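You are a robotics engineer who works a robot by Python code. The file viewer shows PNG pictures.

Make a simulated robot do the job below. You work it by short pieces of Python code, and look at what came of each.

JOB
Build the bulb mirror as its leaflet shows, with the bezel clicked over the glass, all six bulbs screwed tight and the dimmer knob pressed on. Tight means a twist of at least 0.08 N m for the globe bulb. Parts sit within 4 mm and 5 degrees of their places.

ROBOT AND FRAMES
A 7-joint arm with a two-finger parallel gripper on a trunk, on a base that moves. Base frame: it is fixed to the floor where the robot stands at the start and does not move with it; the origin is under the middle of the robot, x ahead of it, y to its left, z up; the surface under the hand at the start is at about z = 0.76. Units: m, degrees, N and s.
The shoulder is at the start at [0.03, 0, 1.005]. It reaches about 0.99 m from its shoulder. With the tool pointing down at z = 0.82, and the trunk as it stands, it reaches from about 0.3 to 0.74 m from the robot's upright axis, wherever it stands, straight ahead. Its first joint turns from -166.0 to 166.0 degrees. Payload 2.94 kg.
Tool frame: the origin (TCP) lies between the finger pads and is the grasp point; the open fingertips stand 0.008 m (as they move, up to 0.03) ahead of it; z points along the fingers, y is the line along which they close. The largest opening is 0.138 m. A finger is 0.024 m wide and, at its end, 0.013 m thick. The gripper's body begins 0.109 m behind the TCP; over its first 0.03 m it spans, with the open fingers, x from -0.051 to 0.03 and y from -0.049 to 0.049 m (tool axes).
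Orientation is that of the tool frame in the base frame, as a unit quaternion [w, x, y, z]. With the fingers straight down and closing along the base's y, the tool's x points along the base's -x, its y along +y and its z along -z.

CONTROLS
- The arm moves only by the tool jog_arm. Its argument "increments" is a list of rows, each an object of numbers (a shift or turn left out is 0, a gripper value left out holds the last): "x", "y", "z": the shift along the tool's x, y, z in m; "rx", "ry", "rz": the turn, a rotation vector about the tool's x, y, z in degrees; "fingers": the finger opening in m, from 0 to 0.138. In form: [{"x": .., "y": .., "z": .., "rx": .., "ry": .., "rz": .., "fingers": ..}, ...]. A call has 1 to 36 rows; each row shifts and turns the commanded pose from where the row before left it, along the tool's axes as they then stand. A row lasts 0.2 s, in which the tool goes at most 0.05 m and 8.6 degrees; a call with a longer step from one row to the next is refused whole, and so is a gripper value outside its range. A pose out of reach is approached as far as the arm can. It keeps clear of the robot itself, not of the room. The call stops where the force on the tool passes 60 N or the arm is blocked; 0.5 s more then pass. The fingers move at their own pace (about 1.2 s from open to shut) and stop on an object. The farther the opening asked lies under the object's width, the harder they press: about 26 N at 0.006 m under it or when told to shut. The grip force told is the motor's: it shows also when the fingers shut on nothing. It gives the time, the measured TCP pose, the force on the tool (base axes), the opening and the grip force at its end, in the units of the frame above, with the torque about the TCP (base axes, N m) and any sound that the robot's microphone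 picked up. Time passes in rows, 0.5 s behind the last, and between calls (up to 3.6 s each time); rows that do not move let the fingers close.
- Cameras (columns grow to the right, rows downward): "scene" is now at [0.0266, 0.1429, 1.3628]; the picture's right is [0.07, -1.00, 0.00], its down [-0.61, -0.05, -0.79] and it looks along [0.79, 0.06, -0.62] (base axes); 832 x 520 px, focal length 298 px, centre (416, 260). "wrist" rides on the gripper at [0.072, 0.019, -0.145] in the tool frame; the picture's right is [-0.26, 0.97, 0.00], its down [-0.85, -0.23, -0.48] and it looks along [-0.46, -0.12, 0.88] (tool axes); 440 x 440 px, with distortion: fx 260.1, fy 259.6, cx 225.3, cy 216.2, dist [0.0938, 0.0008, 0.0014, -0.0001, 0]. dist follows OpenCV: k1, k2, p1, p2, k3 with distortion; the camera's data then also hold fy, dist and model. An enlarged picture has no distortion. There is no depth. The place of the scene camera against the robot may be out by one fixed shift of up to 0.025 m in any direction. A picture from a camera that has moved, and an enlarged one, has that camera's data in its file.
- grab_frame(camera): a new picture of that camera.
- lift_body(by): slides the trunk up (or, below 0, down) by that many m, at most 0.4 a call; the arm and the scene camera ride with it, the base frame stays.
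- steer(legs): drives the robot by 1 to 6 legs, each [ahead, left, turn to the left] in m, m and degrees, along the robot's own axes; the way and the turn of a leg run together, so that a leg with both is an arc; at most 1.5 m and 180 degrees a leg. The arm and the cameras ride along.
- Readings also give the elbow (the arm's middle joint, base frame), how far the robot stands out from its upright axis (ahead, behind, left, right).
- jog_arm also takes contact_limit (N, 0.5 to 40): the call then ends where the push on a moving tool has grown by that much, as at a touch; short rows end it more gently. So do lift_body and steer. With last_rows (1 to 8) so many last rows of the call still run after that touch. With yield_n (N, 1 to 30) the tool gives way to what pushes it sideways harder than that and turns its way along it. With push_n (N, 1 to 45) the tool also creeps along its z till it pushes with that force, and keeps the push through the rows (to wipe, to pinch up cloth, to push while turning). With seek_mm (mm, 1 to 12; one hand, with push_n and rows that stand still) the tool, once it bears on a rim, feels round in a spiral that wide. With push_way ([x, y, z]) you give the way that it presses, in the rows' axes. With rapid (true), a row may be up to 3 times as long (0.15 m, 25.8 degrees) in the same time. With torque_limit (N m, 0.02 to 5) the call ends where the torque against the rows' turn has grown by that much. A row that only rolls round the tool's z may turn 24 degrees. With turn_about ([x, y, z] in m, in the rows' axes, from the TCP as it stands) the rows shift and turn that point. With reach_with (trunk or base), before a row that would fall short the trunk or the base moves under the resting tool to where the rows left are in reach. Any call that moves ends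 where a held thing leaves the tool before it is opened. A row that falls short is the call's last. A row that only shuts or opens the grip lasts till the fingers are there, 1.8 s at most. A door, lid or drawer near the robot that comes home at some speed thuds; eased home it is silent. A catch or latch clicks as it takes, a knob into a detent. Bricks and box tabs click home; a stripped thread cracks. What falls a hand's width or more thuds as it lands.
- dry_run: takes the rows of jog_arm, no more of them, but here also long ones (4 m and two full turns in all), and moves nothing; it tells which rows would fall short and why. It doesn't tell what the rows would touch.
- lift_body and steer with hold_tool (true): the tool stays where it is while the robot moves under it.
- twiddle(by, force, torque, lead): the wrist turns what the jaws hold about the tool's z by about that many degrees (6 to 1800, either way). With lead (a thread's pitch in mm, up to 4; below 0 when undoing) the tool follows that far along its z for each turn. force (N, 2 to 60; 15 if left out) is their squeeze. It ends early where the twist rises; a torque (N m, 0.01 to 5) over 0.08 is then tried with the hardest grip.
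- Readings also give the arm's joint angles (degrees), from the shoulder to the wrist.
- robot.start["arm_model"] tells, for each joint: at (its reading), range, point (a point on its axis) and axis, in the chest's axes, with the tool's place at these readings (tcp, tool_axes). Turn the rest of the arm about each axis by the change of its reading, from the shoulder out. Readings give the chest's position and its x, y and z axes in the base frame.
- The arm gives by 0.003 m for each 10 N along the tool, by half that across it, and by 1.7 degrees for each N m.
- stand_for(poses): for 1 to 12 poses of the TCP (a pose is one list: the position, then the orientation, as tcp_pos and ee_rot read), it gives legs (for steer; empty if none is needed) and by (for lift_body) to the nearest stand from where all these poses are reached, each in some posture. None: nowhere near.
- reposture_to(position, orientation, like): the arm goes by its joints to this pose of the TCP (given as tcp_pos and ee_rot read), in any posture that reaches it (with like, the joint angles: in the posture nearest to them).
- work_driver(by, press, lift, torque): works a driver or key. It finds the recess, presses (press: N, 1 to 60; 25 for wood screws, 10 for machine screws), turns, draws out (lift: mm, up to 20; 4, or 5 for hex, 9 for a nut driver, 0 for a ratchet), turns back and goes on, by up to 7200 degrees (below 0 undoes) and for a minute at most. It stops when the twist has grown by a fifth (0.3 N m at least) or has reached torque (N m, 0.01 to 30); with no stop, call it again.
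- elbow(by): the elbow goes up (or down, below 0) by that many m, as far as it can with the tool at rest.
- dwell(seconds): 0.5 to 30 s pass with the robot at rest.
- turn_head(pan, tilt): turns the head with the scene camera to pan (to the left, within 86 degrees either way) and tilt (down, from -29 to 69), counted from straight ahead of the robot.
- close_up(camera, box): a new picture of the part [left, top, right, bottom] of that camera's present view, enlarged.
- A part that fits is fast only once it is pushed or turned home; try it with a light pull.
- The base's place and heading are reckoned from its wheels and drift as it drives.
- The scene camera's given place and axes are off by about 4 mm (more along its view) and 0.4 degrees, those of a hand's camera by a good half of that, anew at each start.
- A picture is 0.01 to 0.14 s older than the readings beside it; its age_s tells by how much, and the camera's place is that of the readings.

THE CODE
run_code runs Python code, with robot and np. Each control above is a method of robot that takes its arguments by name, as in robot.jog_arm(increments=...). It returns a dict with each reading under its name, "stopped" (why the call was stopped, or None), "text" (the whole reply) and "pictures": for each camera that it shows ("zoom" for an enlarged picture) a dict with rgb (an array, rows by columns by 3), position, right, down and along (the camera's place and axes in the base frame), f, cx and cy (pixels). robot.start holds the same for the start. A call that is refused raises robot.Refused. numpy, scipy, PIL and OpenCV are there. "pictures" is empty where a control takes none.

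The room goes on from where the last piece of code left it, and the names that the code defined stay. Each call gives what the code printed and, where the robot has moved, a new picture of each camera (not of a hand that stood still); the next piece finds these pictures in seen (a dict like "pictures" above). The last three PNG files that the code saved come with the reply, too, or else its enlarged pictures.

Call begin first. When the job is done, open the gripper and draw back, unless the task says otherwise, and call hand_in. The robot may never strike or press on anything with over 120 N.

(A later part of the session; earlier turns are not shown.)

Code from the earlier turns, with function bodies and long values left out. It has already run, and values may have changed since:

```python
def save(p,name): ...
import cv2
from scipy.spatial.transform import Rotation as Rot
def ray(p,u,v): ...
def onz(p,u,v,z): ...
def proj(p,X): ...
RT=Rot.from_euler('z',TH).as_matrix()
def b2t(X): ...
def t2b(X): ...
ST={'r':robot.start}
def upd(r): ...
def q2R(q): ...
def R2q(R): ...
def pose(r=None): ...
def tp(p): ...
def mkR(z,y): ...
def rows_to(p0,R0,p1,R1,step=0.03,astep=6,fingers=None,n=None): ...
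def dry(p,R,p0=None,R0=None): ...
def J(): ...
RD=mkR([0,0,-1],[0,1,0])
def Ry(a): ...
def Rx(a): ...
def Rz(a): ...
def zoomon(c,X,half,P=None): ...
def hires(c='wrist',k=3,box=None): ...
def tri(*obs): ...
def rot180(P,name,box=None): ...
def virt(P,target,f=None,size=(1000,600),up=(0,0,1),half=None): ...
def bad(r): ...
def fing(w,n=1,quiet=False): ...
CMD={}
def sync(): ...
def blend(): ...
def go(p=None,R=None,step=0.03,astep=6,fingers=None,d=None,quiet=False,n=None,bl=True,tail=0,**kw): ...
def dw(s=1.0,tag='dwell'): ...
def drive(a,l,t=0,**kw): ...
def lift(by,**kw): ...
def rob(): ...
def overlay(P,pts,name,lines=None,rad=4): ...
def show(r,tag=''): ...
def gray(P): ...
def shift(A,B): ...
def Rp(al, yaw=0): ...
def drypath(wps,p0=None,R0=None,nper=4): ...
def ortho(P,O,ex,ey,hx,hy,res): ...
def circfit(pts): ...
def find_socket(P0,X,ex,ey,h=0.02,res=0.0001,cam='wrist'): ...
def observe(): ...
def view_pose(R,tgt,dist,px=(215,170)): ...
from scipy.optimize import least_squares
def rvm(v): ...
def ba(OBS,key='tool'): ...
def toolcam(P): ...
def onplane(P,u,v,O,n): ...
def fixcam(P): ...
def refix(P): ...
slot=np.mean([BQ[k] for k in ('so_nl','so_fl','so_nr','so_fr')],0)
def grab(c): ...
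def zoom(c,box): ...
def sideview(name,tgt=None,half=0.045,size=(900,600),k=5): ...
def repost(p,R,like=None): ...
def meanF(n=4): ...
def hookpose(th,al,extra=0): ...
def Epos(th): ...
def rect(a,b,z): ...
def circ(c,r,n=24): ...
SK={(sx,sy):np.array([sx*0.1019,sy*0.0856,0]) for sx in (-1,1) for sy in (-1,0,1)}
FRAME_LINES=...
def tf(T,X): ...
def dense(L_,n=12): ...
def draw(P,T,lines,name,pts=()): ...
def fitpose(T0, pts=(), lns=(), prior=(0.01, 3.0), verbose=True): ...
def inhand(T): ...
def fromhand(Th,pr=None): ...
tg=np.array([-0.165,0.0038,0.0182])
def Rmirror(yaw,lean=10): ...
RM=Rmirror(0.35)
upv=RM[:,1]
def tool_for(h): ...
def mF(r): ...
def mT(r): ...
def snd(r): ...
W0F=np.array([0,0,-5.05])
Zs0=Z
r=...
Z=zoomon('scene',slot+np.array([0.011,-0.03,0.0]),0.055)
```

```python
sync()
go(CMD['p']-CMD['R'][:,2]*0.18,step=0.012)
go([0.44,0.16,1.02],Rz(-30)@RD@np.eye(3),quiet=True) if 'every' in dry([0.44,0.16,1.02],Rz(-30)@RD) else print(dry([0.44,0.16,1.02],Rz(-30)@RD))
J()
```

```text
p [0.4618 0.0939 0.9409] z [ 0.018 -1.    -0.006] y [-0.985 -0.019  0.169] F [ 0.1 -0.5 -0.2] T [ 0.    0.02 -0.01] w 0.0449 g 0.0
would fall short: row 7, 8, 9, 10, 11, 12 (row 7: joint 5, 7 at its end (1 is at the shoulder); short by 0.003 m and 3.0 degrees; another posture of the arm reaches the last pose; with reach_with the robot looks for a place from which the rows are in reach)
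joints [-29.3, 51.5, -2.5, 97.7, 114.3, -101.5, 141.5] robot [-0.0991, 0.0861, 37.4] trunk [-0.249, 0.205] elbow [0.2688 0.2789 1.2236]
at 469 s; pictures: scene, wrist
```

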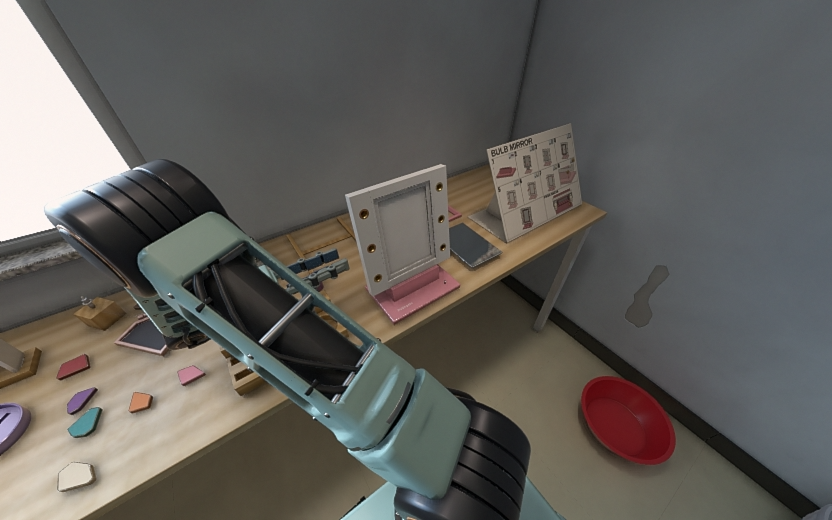

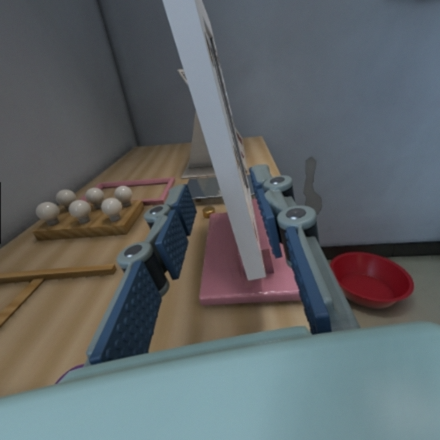

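```python
go(d=[0,0.02,0.15])
drive(-0.30,0.0); c,h=rob(); print(c,h)
repost([c[0]+0.45,c[1],1.05],RD,[0,10,0,95,0,75,0])
drive(0.135,-0.345); print(rob())
upd(robot.turn_head(pan=0,tilt=38))
```

```text
p [0.4631 0.1125 1.0913] z [ 0.017 -1.    -0.01 ] y [-0.985 -0.018  0.169] F [ 0.1  0.2 -0.6] T [-0.   -0.02  0.02] w 0.0449 g 0.1
drive p [0.1762 0.1118 1.0906] z [ 0.014 -1.    -0.007] y [-0.985 -0.015  0.171] F [ 0.2  0.2 -0.1] T [-0.02 -0.01 -0.04] w 0.0449 g 0.0
joints [-38.0, 36.3, -11.9, 96.0, 113.9, -105.5, 123.5] robot [-0.3284, -0.09, 37.7] trunk [-0.249, 0.205] elbow [-0.0894  0.2709  1.3011]
[-0.3151  0.1291] 0.10000000000000142
repost p [0.1354 0.1282 1.0499] z [ 0.002 -0.001 -1.   ] y [-0.004  1.    -0.001] F [0.1 0.2 0.1] T [-0.01 -0.03  0.01] w 0.0449 g 0.0
joints [0.6, 6.3, 0.6, 99.3, 0.0, 74.4, -0.5] robot [-0.3312, -0.0919, 37.2] trunk [-0.249, 0.205] elbow [-0.2128  0.1279  1.3838]
drive p [ 0.2627 -0.2107  1.0498] z [ 0.003  0.001 -1.   ] y [0.001 1.    0.001] F [ 0.9 -0.2 -0.2] T [-0.01  0.02  0.01] w 0.0449 g 0.1
joints [0.5, 6.3, 0.6, 99.3, 0.0, 74.4, -0.4] robot [-0.0199, -0.2754, 37.0] trunk [-0.249, 0.205] elbow [-0.0841 -0.2069  1.3849]
(array([-0.1838, -0.2061]), np.float64(-0.6000000000000014))
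at 484 s; pictures: scene, wrist
```

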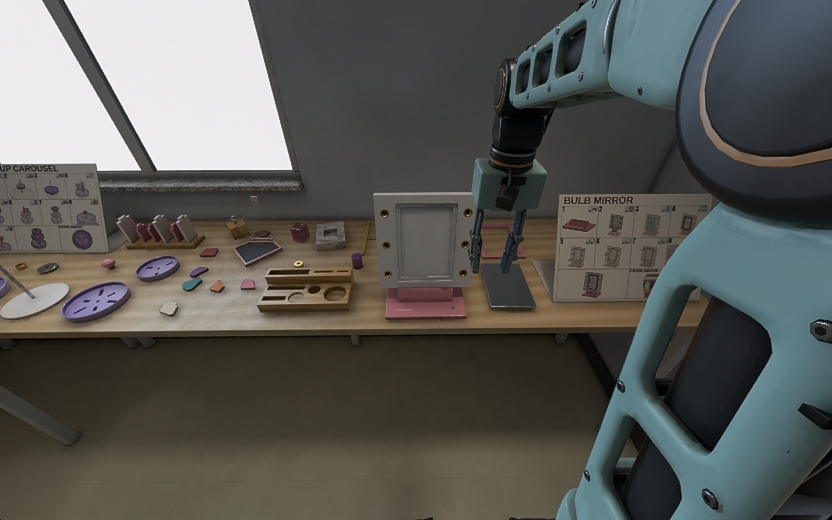

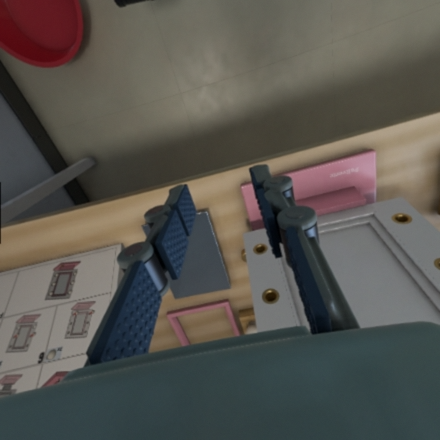

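```python
TM=(slot+upv*0.130+RM[:,2]*0.0103,RM)
def coarse_frame(T,P0,keys=None):
    res=0.001; im=ortho(P0,T[0],T[1][:,0],T[1][:,1],0.17,0.16,res).astype(np.float32)
    s=np.clip((im[...,0]-im[...,2])/(im[...,0]+im[...,2]+10),0,0.3); g=np.abs(im[...,0]-im[...,2])/(im[...,0]+im[...,2]+10)<0.08
    tm=np.zeros((240,260),np.float32)
    for k,X in SK.items():
        if keys is None or k in keys:
            c=(int(130+X[0]/res),int(120+X[1]/res)); cv2.circle(tm,c,19,-0.5,-1); cv2.circle(tm,c,11,1,-1)
    sc=cv2.matchTemplate(s,tm,cv2.TM_CCORR); y,x=np.unravel_index(np.argmax(sc),sc.shape)
    d=np.array([(x-40)*res,(y-40)*res,0]); return (T[0]+T[1]@d,T[1]),d
def socket_obs(T,keys=None):
    P0=grab('wrist'); out=[]
    for k,X in SK.items():
        if keys is not None and k not in keys: continue
        o=find_socket(P0,tf(T,X),T[1][:,0],T[1][:,1])
        if o is not None and o['ok']:
            cp,cR=o['cam']; Pq=dict(position=cp,right=cR[:,0],down=cR[:,1],along=cR[:,2],f=1000.,cx=0.,cy=0.)
            out.append((Pq,o['xy']*1000,X))
    return out
def locate(T,coarse=True,keys=None,prior=(0.01,1.5),verbose=True):
    if coarse:
        T,d=coarse_frame(T,grab('wrist'),keys)
        if verbose: print('coarse',d)
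    ob=socket_obs(T,keys); 
    if verbose: print(len(ob),'sockets')
    if not ob: return T,ob
    T=fitpose(T,ob,prior=prior,verbose=verbose); return T,ob
def desc(T):
    R=T[1]; n=R[:,2]; print('origin',T[0],'yaw',np.degrees(np.arctan2(-n[1],-n[0])).round(2),'lean',np.degrees(np.arcsin(n[2])).round(2),'roll',np.degrees(np.arcsin(R[2,0])).round(2))
desc(TM)
go([0.35,-0.10,0.95],Ry(-45)@Rz(12)@RD,fingers=0.138,tail=3); J()
T1_,ob1=locate(TM); desc(T1_)
HF=hires(k=3); draw(HF,T1_,FRAME_LINES,'a.png')
```

```text
origin [ 0.4515 -0.1045  0.9444] yaw 0.35 lean 10.0 roll 0.0
 p [ 0.3514 -0.1002  0.9505] z [ 0.705 -0.    -0.709] y [-0.149  0.978 -0.148] F [-0.3 -0.8  0.2] T [-0.02 -0.01  0.  ] w 0.1377 g 0.0 Fmean [ 0.39  0.08 -0.01]
joints [-19.9, 6.6, -0.7, 131.6, -96.7, 13.0, 98.2] robot [-0.0197, -0.2755, 37.0] trunk [-0.249, 0.205] elbow [-0.0842 -0.1799  1.3826]
coarse [-0.006  0.     0.   ]
3 sockets
fit: rms 0.09 shift mm [ 0.9  0.4 -0.7] +- [0.9 0.6 0.2] rot [ 0.27 -0.33  0.46] +- [0.23 0.69 0.43]
origin [ 0.4523 -0.0981  0.9437] yaw 0.86 lean 9.67 roll -0.27
at 486 s; pictures: scene, wrist, a.png
```

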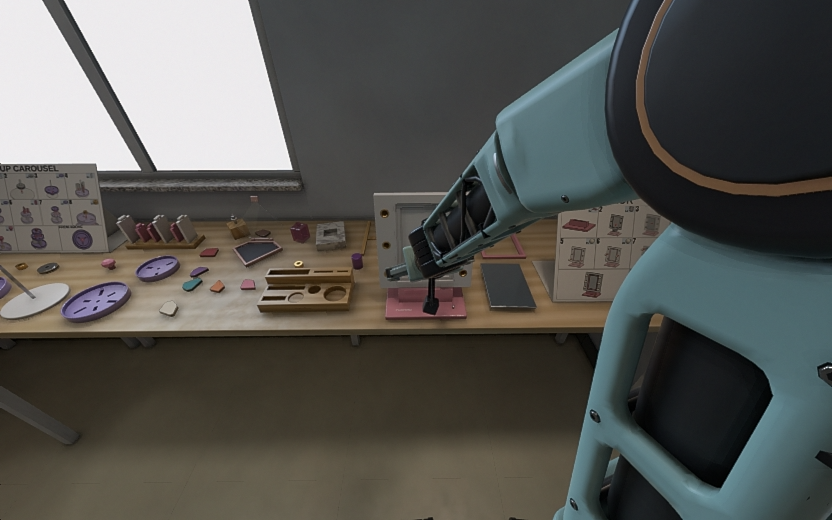

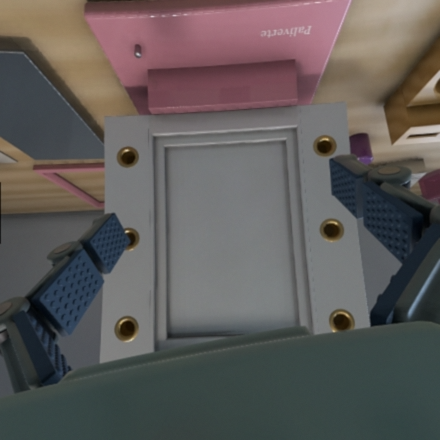

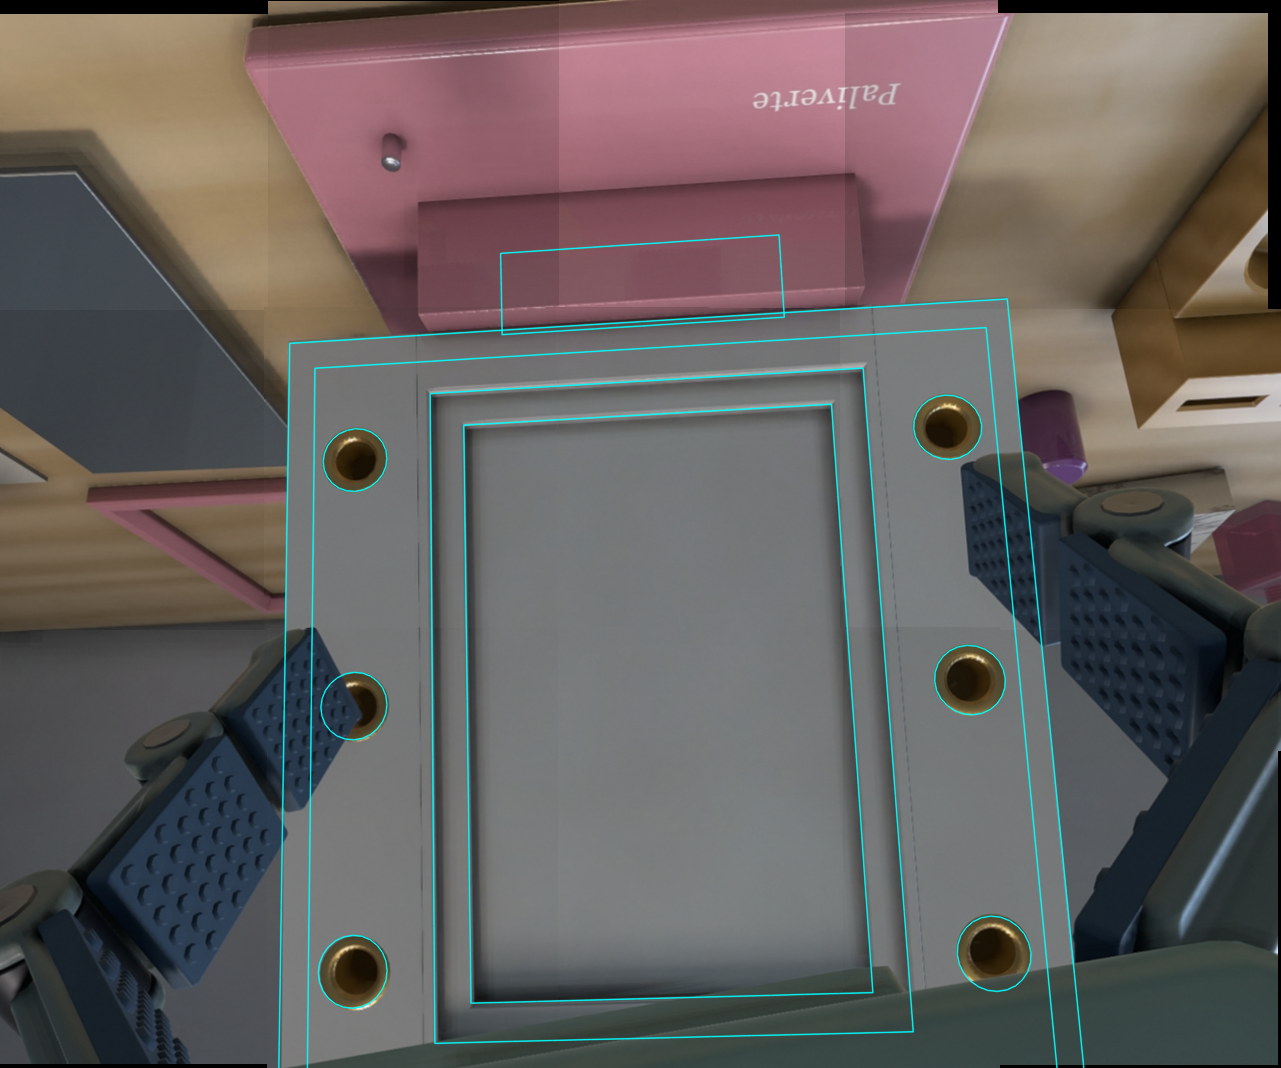

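```python
import inspect
def find_socket(P0,X,ex,ey,h=0.02,res=0.0001,cam='wrist'):
    uv=proj(P0,X)[0]; Hh,Ww=P0['rgb'].shape[:2]
    dist=np.linalg.norm(X-P0['position']); hb=max(Hh/12,1.3*h/dist*P0['f'])
    if (X-P0['position'])@P0['along']<0.05 or not(10<uv[0]<Ww-10 and 10<uv[1]<(350 if cam=='wrist' else Hh-14)): return None
    x0=np.clip(uv[0]-hb,0,Ww-2*hb); y0=np.clip(uv[1]-hb,0,Hh-2*hb)
    Z=zoom(cam,[x0,y0,x0+2*hb,y0+2*hb])
    im=ortho(Z,X,ex,ey,h,h,res); f=cv2.GaussianBlur(im.astype(np.float32),(0,0),1.5)
    s=(f[...,0]-f[...,2])/(f[...,0]+f[...,2]+10)
    m=(s>0.13).astype(np.uint8); m=cv2.morphologyEx(m,cv2.MORPH_CLOSE,np.ones((15,15),np.uint8))
    cs,_=cv2.findContours(m,cv2.RETR_EXTERNAL,cv2.CHAIN_APPROX_NONE)
    best=None
    for c in cs:
        if len(c)<200: continue
        pts=c[:,0].astype(float); cc,rr=circfit(pts)
        for it in range(8):
            e=np.linalg.norm(pts-cc,axis=1)-rr; keep=(e>-max(2.0,0.7*e.std()))
            cc,rr=circfit(pts[keep])
        e=np.linalg.norm(pts-cc,axis=1)-rr; q=np.mean(np.abs(e)<4)
        if 0.0103<rr*res<0.0122 and q>0.75 and (best is None or q>best[2]): best=(cc,rr,q)
    if best is None: return dict(ok=False,im=im)
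    cc,rr,q=best; Xm=X+(cc[0]*res-h)*np.asarray(ex)+(cc[1]*res-h)*np.asarray(ey)
    cv2.circle(im,tuple(np.round(cc).astype(int)),int(rr),(0,255,0),1)
    d=Xm-Z['position']; dc=np.array([d@Z['right'],d@Z['down'],d@Z['along']])
    return dict(ok=True,X=Xm,r=rr*res,q=q,im=im,xy=dc[:2]/dc[2],cam=(Z['position'],np.stack([Z['right'],Z['down'],Z['along']],1)))
T1_,ob1=locate(T1_,False); desc(T1_)
go([0.37,-0.16,0.97],Rz(25)@Ry(-45)@Rz(5)@RD,tail=2); T2_,ob2=locate(T1_,False); desc(T2_)
go([0.35,-0.20,0.96],Rz(35)@Ry(-35)@RD,tail=2); T3_,ob3=locate(T1_,False); desc(T3_)
TM=fitpose(T1_,ob1+ob2+ob3); desc(TM)
go([0.36,-0.34,0.93],Ry(-12)@Rz(15)@RD,tail=1); J()
go([0.44,-0.345,0.90],Ry(-5)@Rz(15)@RD,tail=2)
HG1=hires(k=4,box=[70,40,370,320]); save(HG1,'a.png')
```

```text
5 sockets
fit: rms 0.57 shift mm [0.4 0.4 0.1] +- [0.2 0.1 0.1] rot [-0.21  0.39 -0.36] +- [0.05 0.15 0.16]
origin [ 0.4527 -0.0977  0.9439] yaw 0.46 lean 10.06 roll -0.06
 p [ 0.3695 -0.1604  0.9716] z [ 0.642  0.3   -0.706] y [-0.478  0.876 -0.062] F [-0.  -1.   0.2] T [ 0.02  0.02 -0.02] w 0.1377 g 0.1 Fmean [ 0.29 -0.33  0.24]
6 sockets
fit: rms 0.41 shift mm [0.7 1.5 0.5] +- [0.2 0.1 0.1] rot [-0.11  0.06 -0.12] +- [0.04 0.13 0.1 ]
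origin [ 0.4534 -0.0962  0.9444] yaw 0.32 lean 10.12 roll 0.05
 p [ 0.3483 -0.2002  0.9585] z [ 0.469  0.332 -0.818] y [-0.573  0.819  0.004] F [ 0.5  0.2 -0.4] T [-0.02 -0.03  0.01] w 0.1377 g 0.1 Fmean [-0.49 -0.06  0.02]
4 sockets
fit: rms 0.14 shift mm [0.6 1.7 1. ] +- [0.5 0.2 0.3] rot [-0.26  0.11 -0.02] +- [0.09 0.25 0.17]
origin [ 0.4533 -0.096   0.9449] yaw 0.4 lean 10.18 roll 0.2
fit: rms 2.98 shift mm [0.2 1.  0.6] +- [0.1 0.1 0.1] rot [-0.15  0.16 -0.24] +- [0.03 0.09 0.06]
origin [ 0.4529 -0.0967  0.9444] yaw 0.2 lean 10.22 roll 0.09
 p [ 0.3613 -0.3406  0.9308] z [ 0.211  0.001 -0.977] y [-0.254  0.966 -0.054] F [-0.3  1.5 -0.2] T [-0.04 -0.01  0.  ] w 0.1377 g 0.0
joints [-1.3, 22.7, -21.3, 100.4, -163.8, -47.7, 137.0] robot [-0.0197, -0.2755, 37.0] trunk [-0.249, 0.205] elbow [ 0.0143 -0.219   1.3492]
 p [ 0.4393 -0.3431  0.8994] z [ 0.087 -0.001 -0.996] y [-0.255  0.967 -0.024] F [-0.5 -0.1 -0.1] T [-0.01  0.02  0.01] w 0.1377 g 0.0 Fmean [ 0.92 -0.19  0.07]
at 492 s; pictures: scene, wrist, a.png
```

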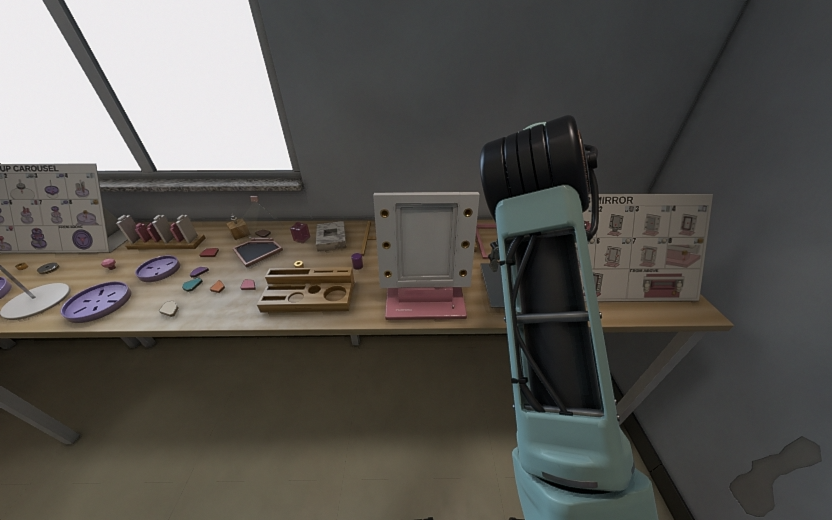

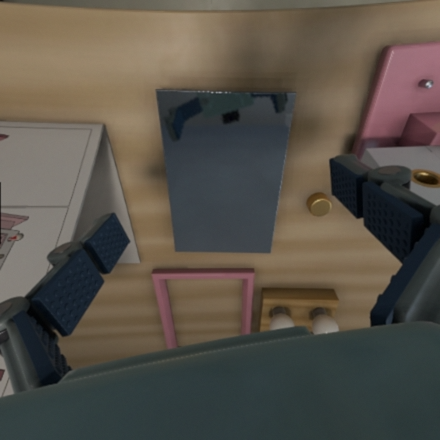

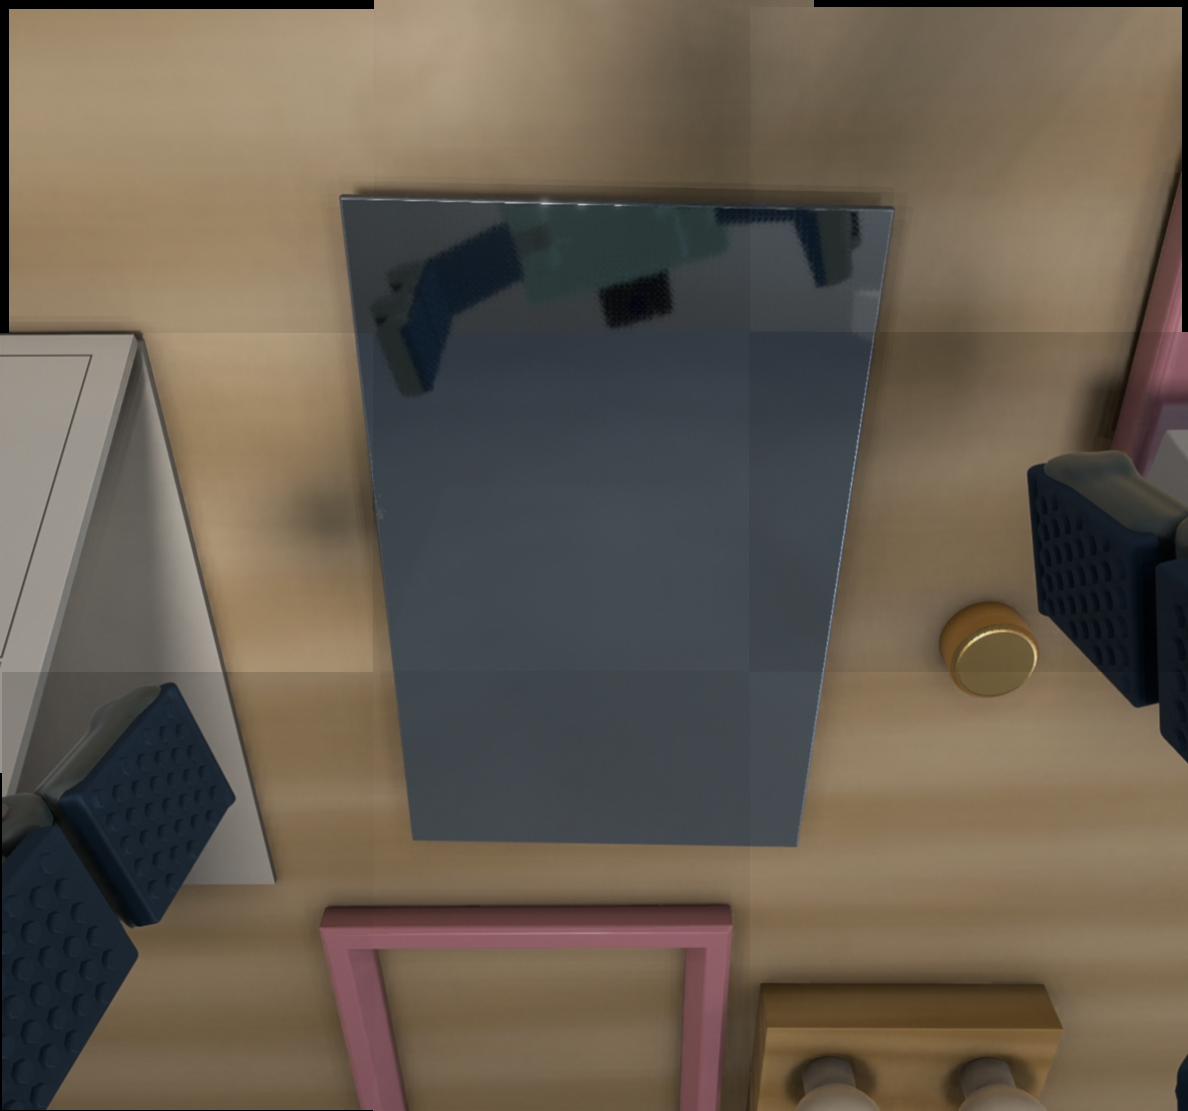

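```python
go([0.24,-0.33,1.02],Ry(-5)@RD,quiet=True)
j=np.array(ST['r']['joint angles']); like=j.copy(); like[4]=j[4]+180; like[5]=-j[5]; like[6]=j[6]-180; print(j,like)
repost([0.24,-0.33,1.02],Ry(-5)@RD,like)
go([0.36,-0.34,0.90],Ry(-15)@RD,quiet=True)
go([0.40,-0.345,0.82],Ry(-25)@Rz(12)@RD,tail=2); J()
HG2=hires(k=4,box=[70,40,370,320]); save(HG2,'a.png')
```

```text
[ -56.7   28.6  -95.1  109.1 -146.2  -72.1  131.4] [-56.7  28.6 -95.1 109.1  33.8  72.1 -48.6]
Traceback (most recent call last):
  File "code78", line 4, in <module>
    repost([0.24,-0.33,1.02],Ry(-5)@RD,like)
    ~~~~~~^^^^^^^^^^^^^^^^^^^^^^^^^^^^^^^^^^
  File "code54", line 7, in repost
    r=upd(robot.reposture_to(**kw)); CMD['p'],CMD['R'],CMD['n']=np.array(p,float),R,2; blend(); show(r,'repost'); J(); return r
          ~~~~~~~~~~~~~~~~~~^^^^^^
Refused: it found no way there; nothing moved
at 494 s; pictures: scene, wrist
```

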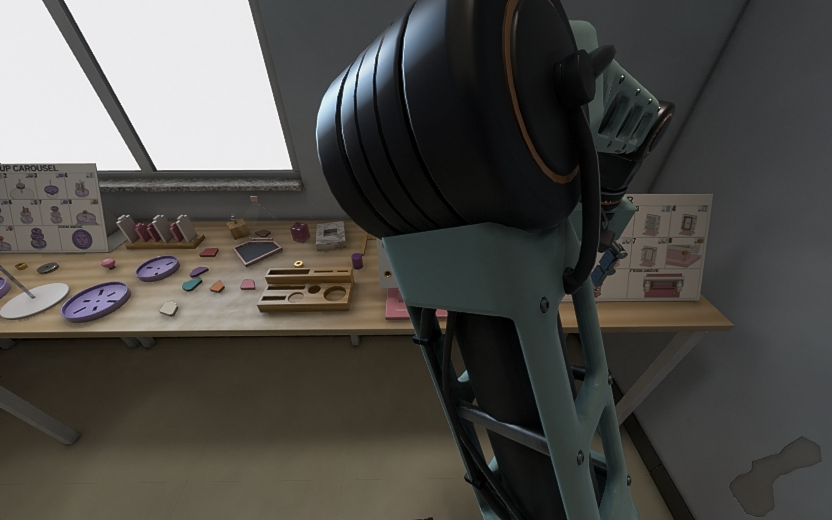

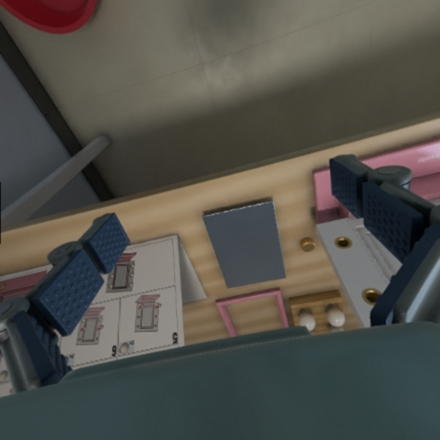

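```python
AM=robot.start['arm_model']; A_at=np.array(AM['at']); A_pt=np.array(AM['point']); A_ax=np.array(AM['axis']); A_ax/=np.linalg.norm(A_ax,axis=1)[:,None]; A_rg=np.array(AM['range'])
A_R=np.array(AM['tool_axes']).T
def chestT():
    r=ST['r']; return b2t(r['chest position']), RT.T@np.array(r['chest axes']).T
def fk(q,ch=None):
    cp,cR=ch or chestT(); R=np.eye(3); t=np.zeros(3); pts=[]
    for i in range(7):
        pts.append(R@A_pt[i]+t)
        Ri=rvm(A_ax[i]*np.radians(q[i]-A_at[i])); t=R@(A_pt[i]-Ri@A_pt[i])+t; R=R@Ri
    return cp+cR@(R@np.array(AM['tcp'])+t), cR@R@A_R, [cp+cR@x for x in pts]
def ik(p,R,q0,ch=None,w3=0.3):
    def f(q):
        a,b,_=fk(q,ch); return np.r_[(a-p)*1000,np.degrees(Rot.from_matrix(b.T@R).as_rotvec())*5,0.003*(q-q0),w3*0.03*q[2]]
    s=least_squares(f,np.clip(q0,A_rg[:,0]+1,A_rg[:,1]-1),bounds=(A_rg[:,0],A_rg[:,1])); return s.x,np.abs(s.fun[:6]).max()
q=np.array(ST['r']['joint angles']); print(fk(q)[0],pose()[0],Rot.from_matrix(fk(q)[1].T@pose()[1]).magnitude(), fk(q)[2][3], b2t(ST['r']['elbow']))
for p,R in (([0.30,-0.30,1.10],Ry(-60)@RD),([0.30,-0.30,1.15],Ry(-60)@RD),([0.28,-0.30,1.05],Ry(-45)@RD)):
    print(ik(np.array(p),R,np.array([10,10,0,110,0,20,0.]))[0].round(0),dry(p,R))
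```

```text
[ 0.2389 -0.3274  1.0175] [ 0.2392 -0.329   1.0178] 0.0008437011599759333 [-0.0333 -0.0834  1.3461] [-0.0321 -0.085   1.3458]
[-27. -25. -38. 138.   7.   3. -25.] every row is in reach
[  6. -22. -12. 132.  48.  18. -60.] every row is in reach
[ 13. -15.  -7. 135.  37.  21. -50.] every row is in reach
at 494 s; pictures: scene, wrist
```

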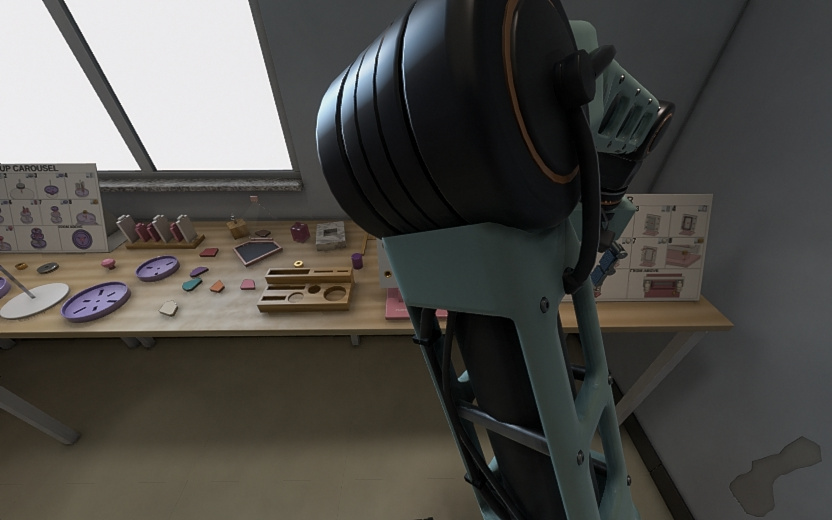

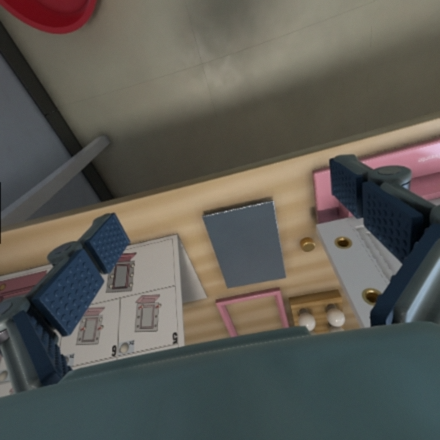

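```python
go([0.27,-0.30,1.15],Ry(-50)@RD,quiet=True); J()
q,_=ik(np.array([0.27,-0.30,1.15]),Ry(-50)@RD,np.array([12,-15,0,125,20,25,-30.]),w3=1); print(q.round(0))
repost([0.27,-0.30,1.15],Ry(-50)@RD,q)
go([0.30,-0.33,1.0],Ry(-15)@RD,quiet=True); J()
go([0.36,-0.34,0.90],Ry(-15)@RD,quiet=True)
go([0.40,-0.345,0.83],Ry(-20)@Rz(12)@RD,tail=2); J()
HG2=hires(k=4,box=[70,40,370,320]); save(HG2,'a.png')
```

```text
joints [-95.4, 35.3, -141.3, 126.6, -112.0, -58.5, 108.9] robot [-0.0197, -0.2755, 37.0] trunk [-0.249, 0.205] elbow [-0.1494 -0.02    1.3378]
[ 22. -23.  -0. 127.  33.  33. -44.]
Traceback (most recent call last):
  File "code80", line 4, in <module>
    repost([0.27,-0.30,1.15],Ry(-50)@RD,q)
    ~~~~~~^^^^^^^^^^^^^^^^^^^^^^^^^^^^^^^^
  File "code54", line 7, in repost
    r=upd(robot.reposture_to(**kw)); CMD['p'],CMD['R'],CMD['n']=np.array(p,float),R,2; blend(); show(r,'repost'); J(); return r
          ~~~~~~~~~~~~~~~~~~^^^^^^
Refused: it found no way there; nothing moved
at 497 s; pictures: scene, wrist
```

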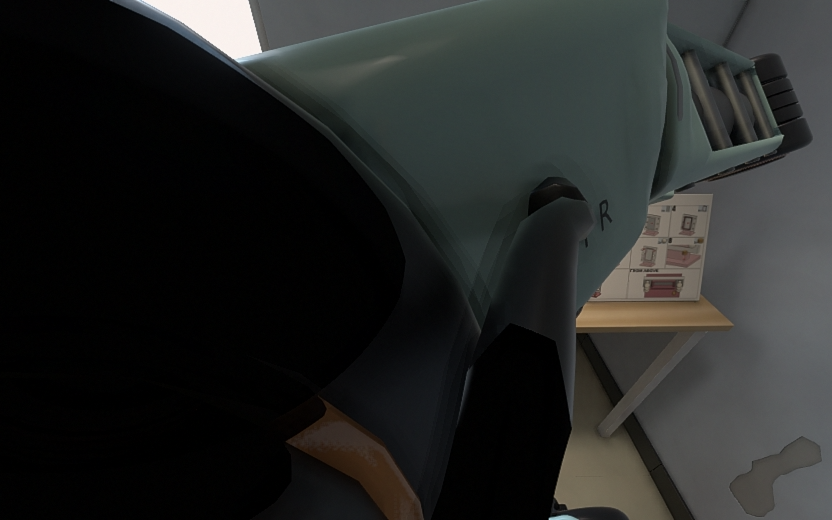

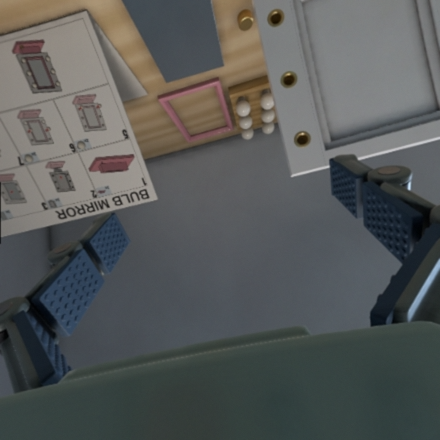

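```python
drive(-0.35,0.0); c,h=rob()
p1=np.array([c[0]+0.62,c[1]-0.05,1.0]); R1=Ry(-30)@RD
print(dry(p1,R1))
go(p1,R1); J()
```

```text
drive p [-0.0782 -0.2954  1.152 ] z [ 0.764  0.    -0.645] y [-0.003  1.    -0.003] F [-0.6  0.2 -0.8] T [ 0.03 -0.03  0.01] w 0.1377 g 0.2
joints [-95.4, 35.3, -141.4, 126.5, -112.0, -58.6, 108.9] robot [-0.2991, -0.4877, 37.8] trunk [-0.249, 0.205] elbow [-0.4984 -0.0181  1.3355]
every row is in reach
 p [ 0.0856 -0.253   0.998 ] z [ 0.5    0.001 -0.866] y [-0.005  1.    -0.002] F [ 0.8 -0.4  0. ] T [0.03 0.   0.05] w 0.1377 g 0.0
joints [-49.3, 38.0, -78.1, 102.0, -117.5, -51.7, 129.7] robot [-0.299, -0.4876, 37.8] trunk [-0.249, 0.205] elbow [-0.329  -0.0579  1.307 ]
at 501 s; pictures: scene, wrist
```

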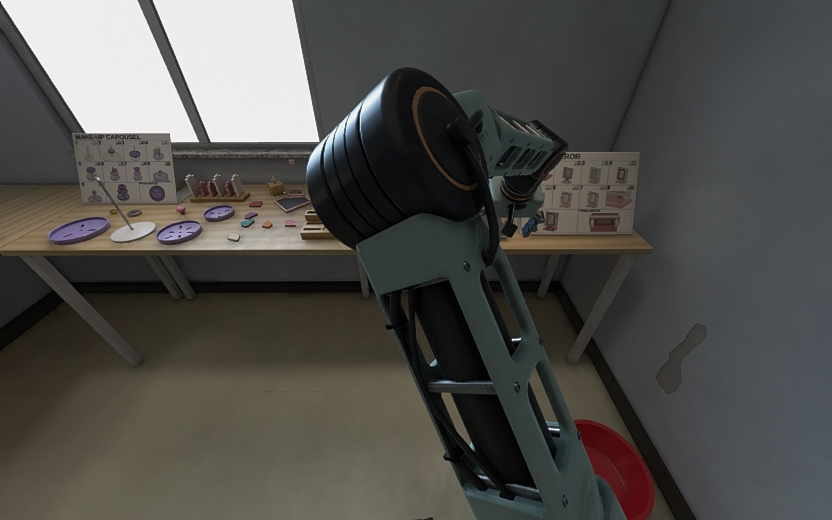

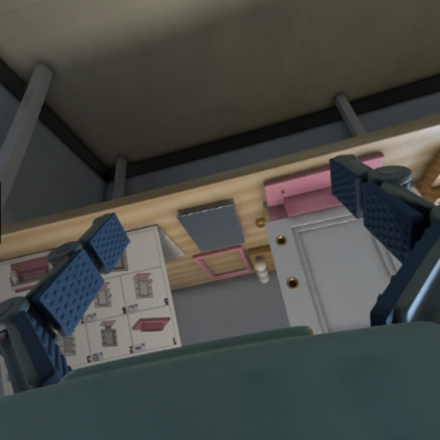

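```python
r=upd(robot.elbow(by=0.08)); show(r); J(); sync()
p1=np.array([c[0]+0.64,c[1],1.0]); R1=Ry(-45)@RD
go(p1,R1); J()
q,_=ik(p1,R1,np.array([0,15,0,110,0,15,0.]),w3=1); print(q.round(0))
try: repost(p1,R1,q)
except Exception as e: print(e)
```

```text
p [ 0.0864 -0.2546  0.9977] z [ 0.501 -0.003 -0.865] y [ 0.005  1.    -0.   ] F [-0.1 -0.6 -0.1] T [0.05 0.01 0.02] w 0.1377 g 0.1 out of reach, approached as far as the arm can: row 1
joints [-11.9, 16.7, -21.4, 102.0, -162.9, -33.5, 161.2] robot [-0.299, -0.4876, 37.8] trunk [-0.249, 0.205] elbow [-0.37   -0.1907  1.3649]
 p [ 0.1078 -0.2036  1.0004] z [ 0.709  0.004 -0.706] y [-0.007  1.    -0.002] F [ 0.2 -0.7 -0.1] T [ 0.02 -0.02  0.02] w 0.1377 g 0.0
joints [-19.9, 14.0, -22.1, 113.0, -150.8, -10.1, 153.5] robot [-0.299, -0.4876, 37.8] trunk [-0.249, 0.205] elbow [-0.3881 -0.1788  1.3713]
[ -0.  13.  -0. 113.  -1.   9.   1.]
repost p [ 0.1053 -0.2044  1.    ] z [ 0.705  0.001 -0.709] y [-0.002  1.    -0.001] F [-0.1  0.6 -0.3] T [-0.04 -0.02 -0.01] w 0.1377 g 0.1
joints [-0.1, 13.0, 0.1, 113.2, -1.4, 8.9, 1.5] robot [-0.299, -0.4876, 37.8] trunk [-0.249, 0.205] elbow [-0.3895 -0.2075  1.3724]
at 507 s; pictures: scene, wrist
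```

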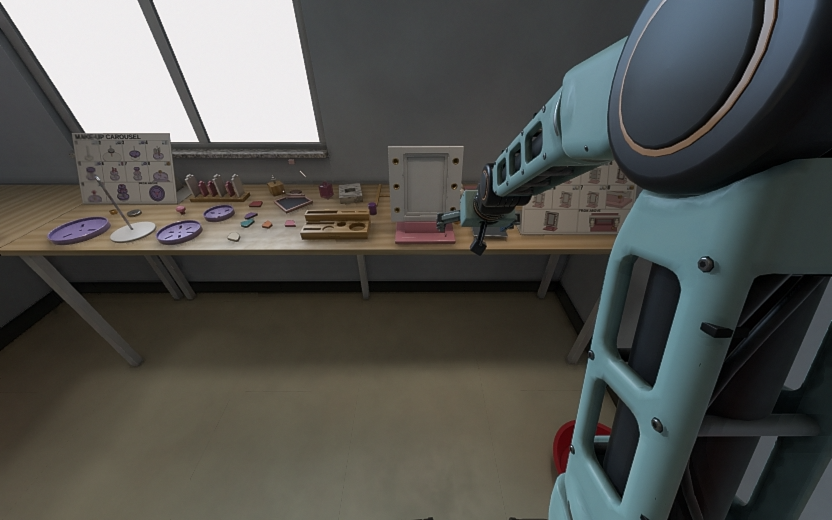

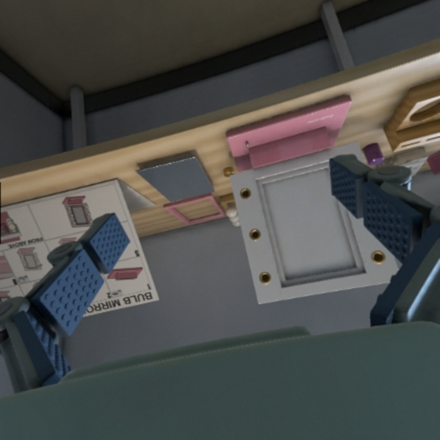

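```python
def rel(a,l,z):
    c,h=rob(); d=Rz(h)@np.array([a,l,0]); return np.array([c[0]+d[0],c[1]+d[1],z])
def driveto(u,v,h=0,**kw):
    c,h0=rob(); d=Rz(-h0)@np.array([u-c[0],v-c[1],0])
    r=upd(robot.steer(legs=[[float(d[0]),float(d[1]),float(h-h0) if abs(h-h0)>1.0 else 0.0]],**kw)); sync()
    if r['stopped'] or snd(r): show(r,'drive')
    print('robot at',rob()); return r
def hd(): return rob()[1]
go(rel(0.40,0,1.0),Rz(hd())@RD,quiet=True); J()
driveto(-0.08,-0.24)
go([0.36,-0.34,0.90],Ry(-10)@RD,quiet=True)
go([0.40,-0.345,0.83],Ry(-15)@Rz(12)@RD,tail=2); J()
HG2=hires(k=4,box=[70,40,370,320]); save(HG2,'a.png')
go([0.45,-0.345,0.90],Ry(-3)@Rz(10)@RD,tail=2); J()
HG3=hires(k=4,box=[100,40,330,300]); save(HG3,'b.png')
```

```text
joints [0.4, 0.4, 1.0, 114.5, -0.1, 64.8, 0.7] robot [-0.299, -0.4876, 37.8] trunk [-0.249, 0.205] elbow [-0.4677 -0.2053  1.3907]
robot at (array([-0.0832, -0.2398]), np.float64(0.3999999999999986))
 p [ 0.4024 -0.3458  0.8288] z [ 0.258 -0.001 -0.966] y [-0.205  0.977 -0.056] F [-0.  -0.4 -0.5] T [-0.04 -0.03 -0.01] w 0.1377 g 0.1 Fmean [ 0.21 -0.15 -0.99]
joints [15.9, 21.4, 0.2, 121.6, 10.0, 22.7, -36.3] robot [0.0809, -0.2405, 38.0] trunk [-0.249, 0.204] elbow [ 0.1031 -0.283   1.3519]
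 p [ 0.4519 -0.3432  0.8989] z [ 0.053 -0.001 -0.999] y [-0.175  0.985 -0.01 ] F [ 0.2 -0.1 -0.1] T [0.03 0.   0.  ] w 0.1377 g 0.1 Fmean [0.37 0.19 0.67]
joints [8.7, 26.7, -4.7, 96.8, 3.5, 53.6, -24.5] robot [0.0809, -0.2405, 38.0] trunk [-0.249, 0.204] elbow [ 0.1345 -0.2711  1.3356]
at 516 s; pictures: scene, wrist, a.png, b.png
```

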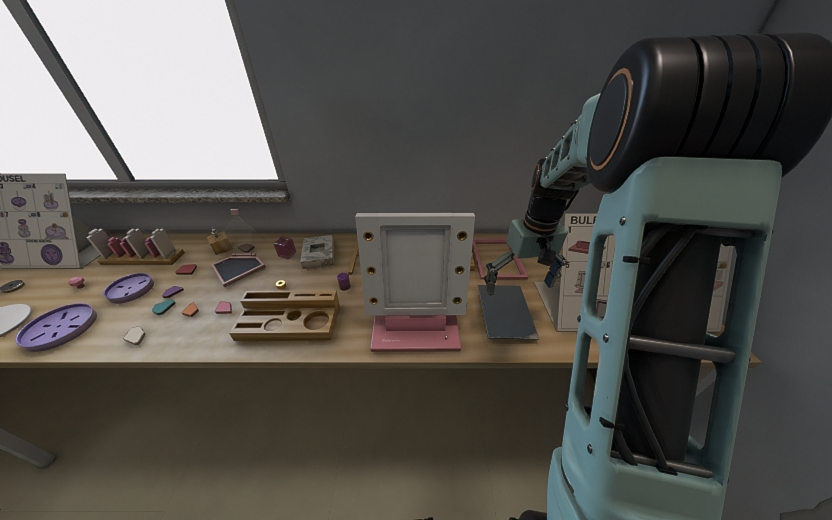

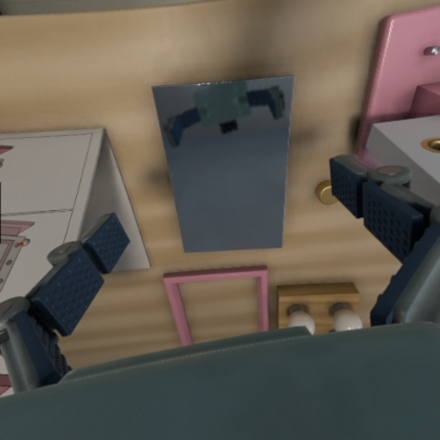

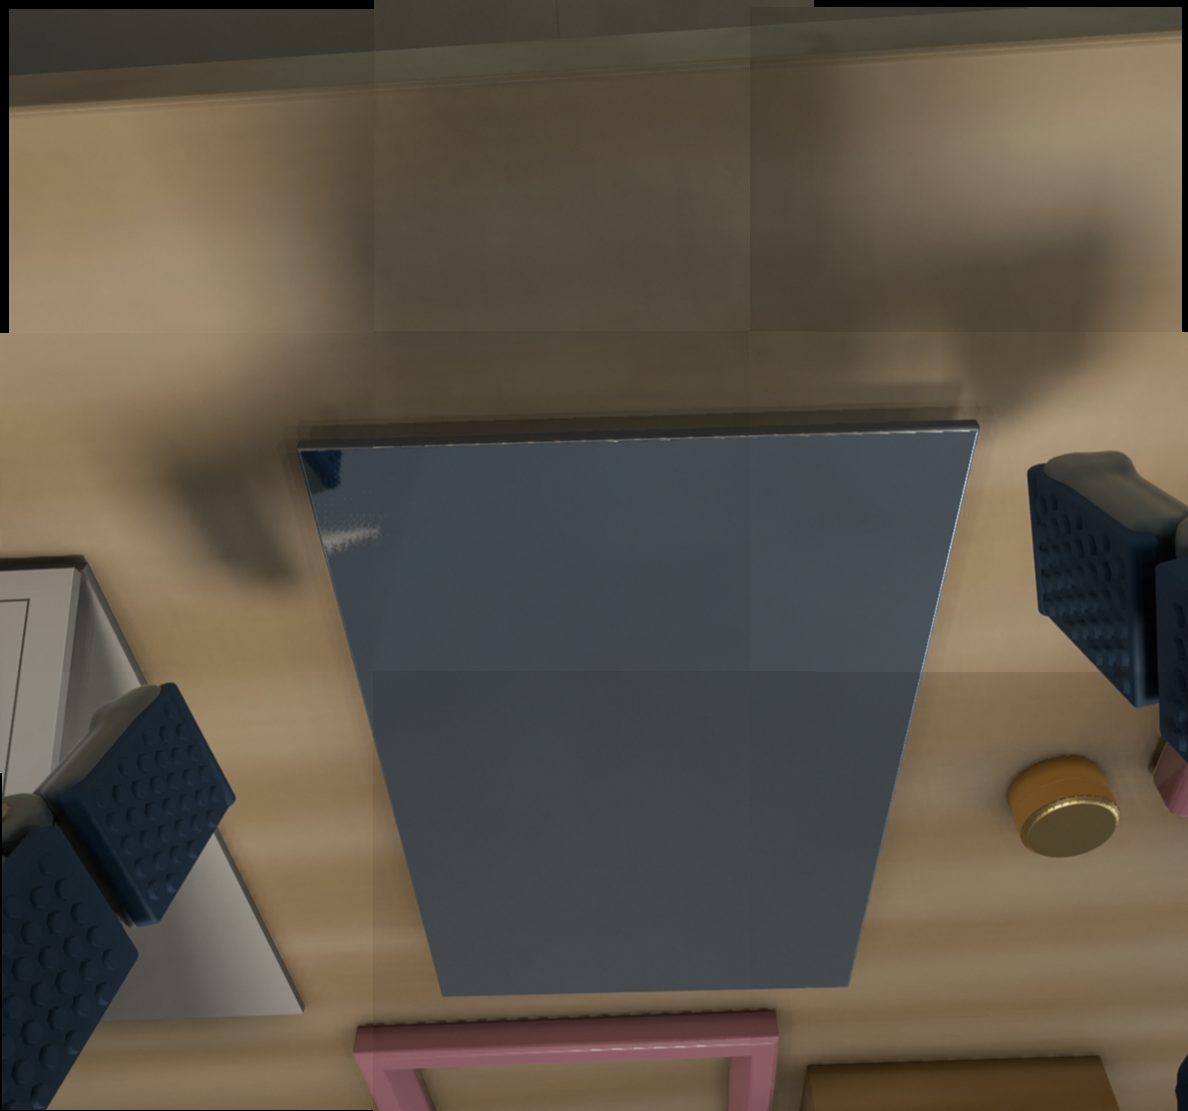

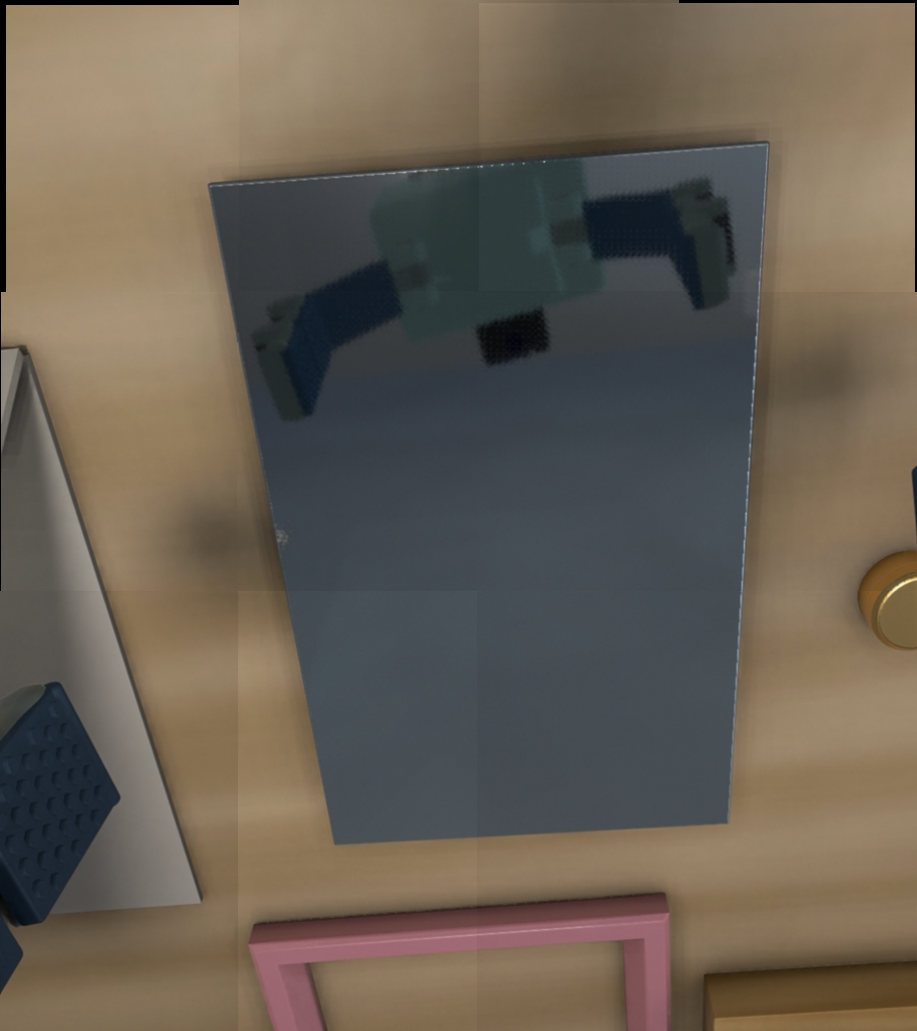

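```python
g2=[(298,450),(979,430),(849,986),(442,996)]; g3=[(208,186),(769,144),(729,823),(335,844)]; g1=[(340,197),(894,209),(796,847),(413,839)]
G=[tri((HG2,a),(HG3,b)) for a,b in zip(g2,g3)]; print(G)
for P,g in ((HG2,g2),(HG3,g3),(HG1,g1)):
    X=np.array([onz(P,*uv,0.775) for uv in g]); print(X.mean(0),[round(np.linalg.norm(X[i]-X[(i+1)%4])*1000,1) for i in range(4)],np.degrees(np.arctan2(*(X[2]+X[3]-X[0]-X[1])[[1,0]])).round(2))
X0=onz(HG2,979,430,0.775); print('thick',onplane(HG2,977,420,X0,[1,0,0]))
```

```text
[(array([ 0.3897, -0.4015,  0.776 ]), np.float64(0.00048113468185564045)), (array([ 0.3922, -0.2748,  0.7771]), np.float64(0.0002819157688071069)), (array([ 0.586 , -0.2786,  0.7758]), np.float64(0.00019147035714318399)), (array([ 0.5831, -0.4059,  0.7759]), np.float64(9.230136535501986e-05))]
[ 0.4889 -0.3399  0.775 ] [np.float64(127.7), np.float64(194.1), np.float64(128.0), np.float64(194.2)] -1.35
[ 0.4882 -0.3404  0.775 ] [np.float64(127.7), np.float64(194.2), np.float64(127.6), np.float64(194.1)] -1.18
[ 0.4886 -0.3431  0.775 ] [np.float64(126.9), np.float64(194.1), np.float64(126.7), np.float64(193.4)] -1.39
thick [ 0.3934 -0.2732  0.7713]
at 516 s; pictures: none, as the robot has not moved
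```

```python
GW,GH,GT=0.0635,0.0966,0.004
Rg=Rz(-1.27)@np.array([[0,1,0],[-1,0,0],[0,0,1.]])   # columns: right(-v), top(+u), normal(up)
TG=(np.array([0.4885,-0.3402,0.776]),Rg)
GL_LINES=[rect(GW,GH,0)]
gp=tf(TG,[0,0.035,0]); Rgr=Rz(-1.27)@RD
go([gp[0],gp[1],0.82],Rgr,step=0.015,tail=2)
go([gp[0],gp[1],0.795],Rgr,step=0.005,tail=3)
HG4=hires(k=3); draw(HG4,TG,GL_LINES,'a.png')
```

```text
p [ 0.5241 -0.3429  0.8196] z [ 0.006 -0.002 -1.   ] y [ 0.022  1.    -0.002] F [-0.6 -0.  -0.3] T [0.03 0.   0.  ] w 0.1377 g 0.1 Fmean [ 0.31 -0.38  0.06]
 p [ 0.5234 -0.3427  0.7935] z [ 0.004 -0.001 -1.   ] y [ 0.022  1.    -0.001] F [-0.3  0.6 -0.1] T [ 0.04  0.02 -0.02] w 0.1377 g 0.0 Fmean [0.09 0.1  0.36]
at 520 s; pictures: scene, wrist, a.png
```

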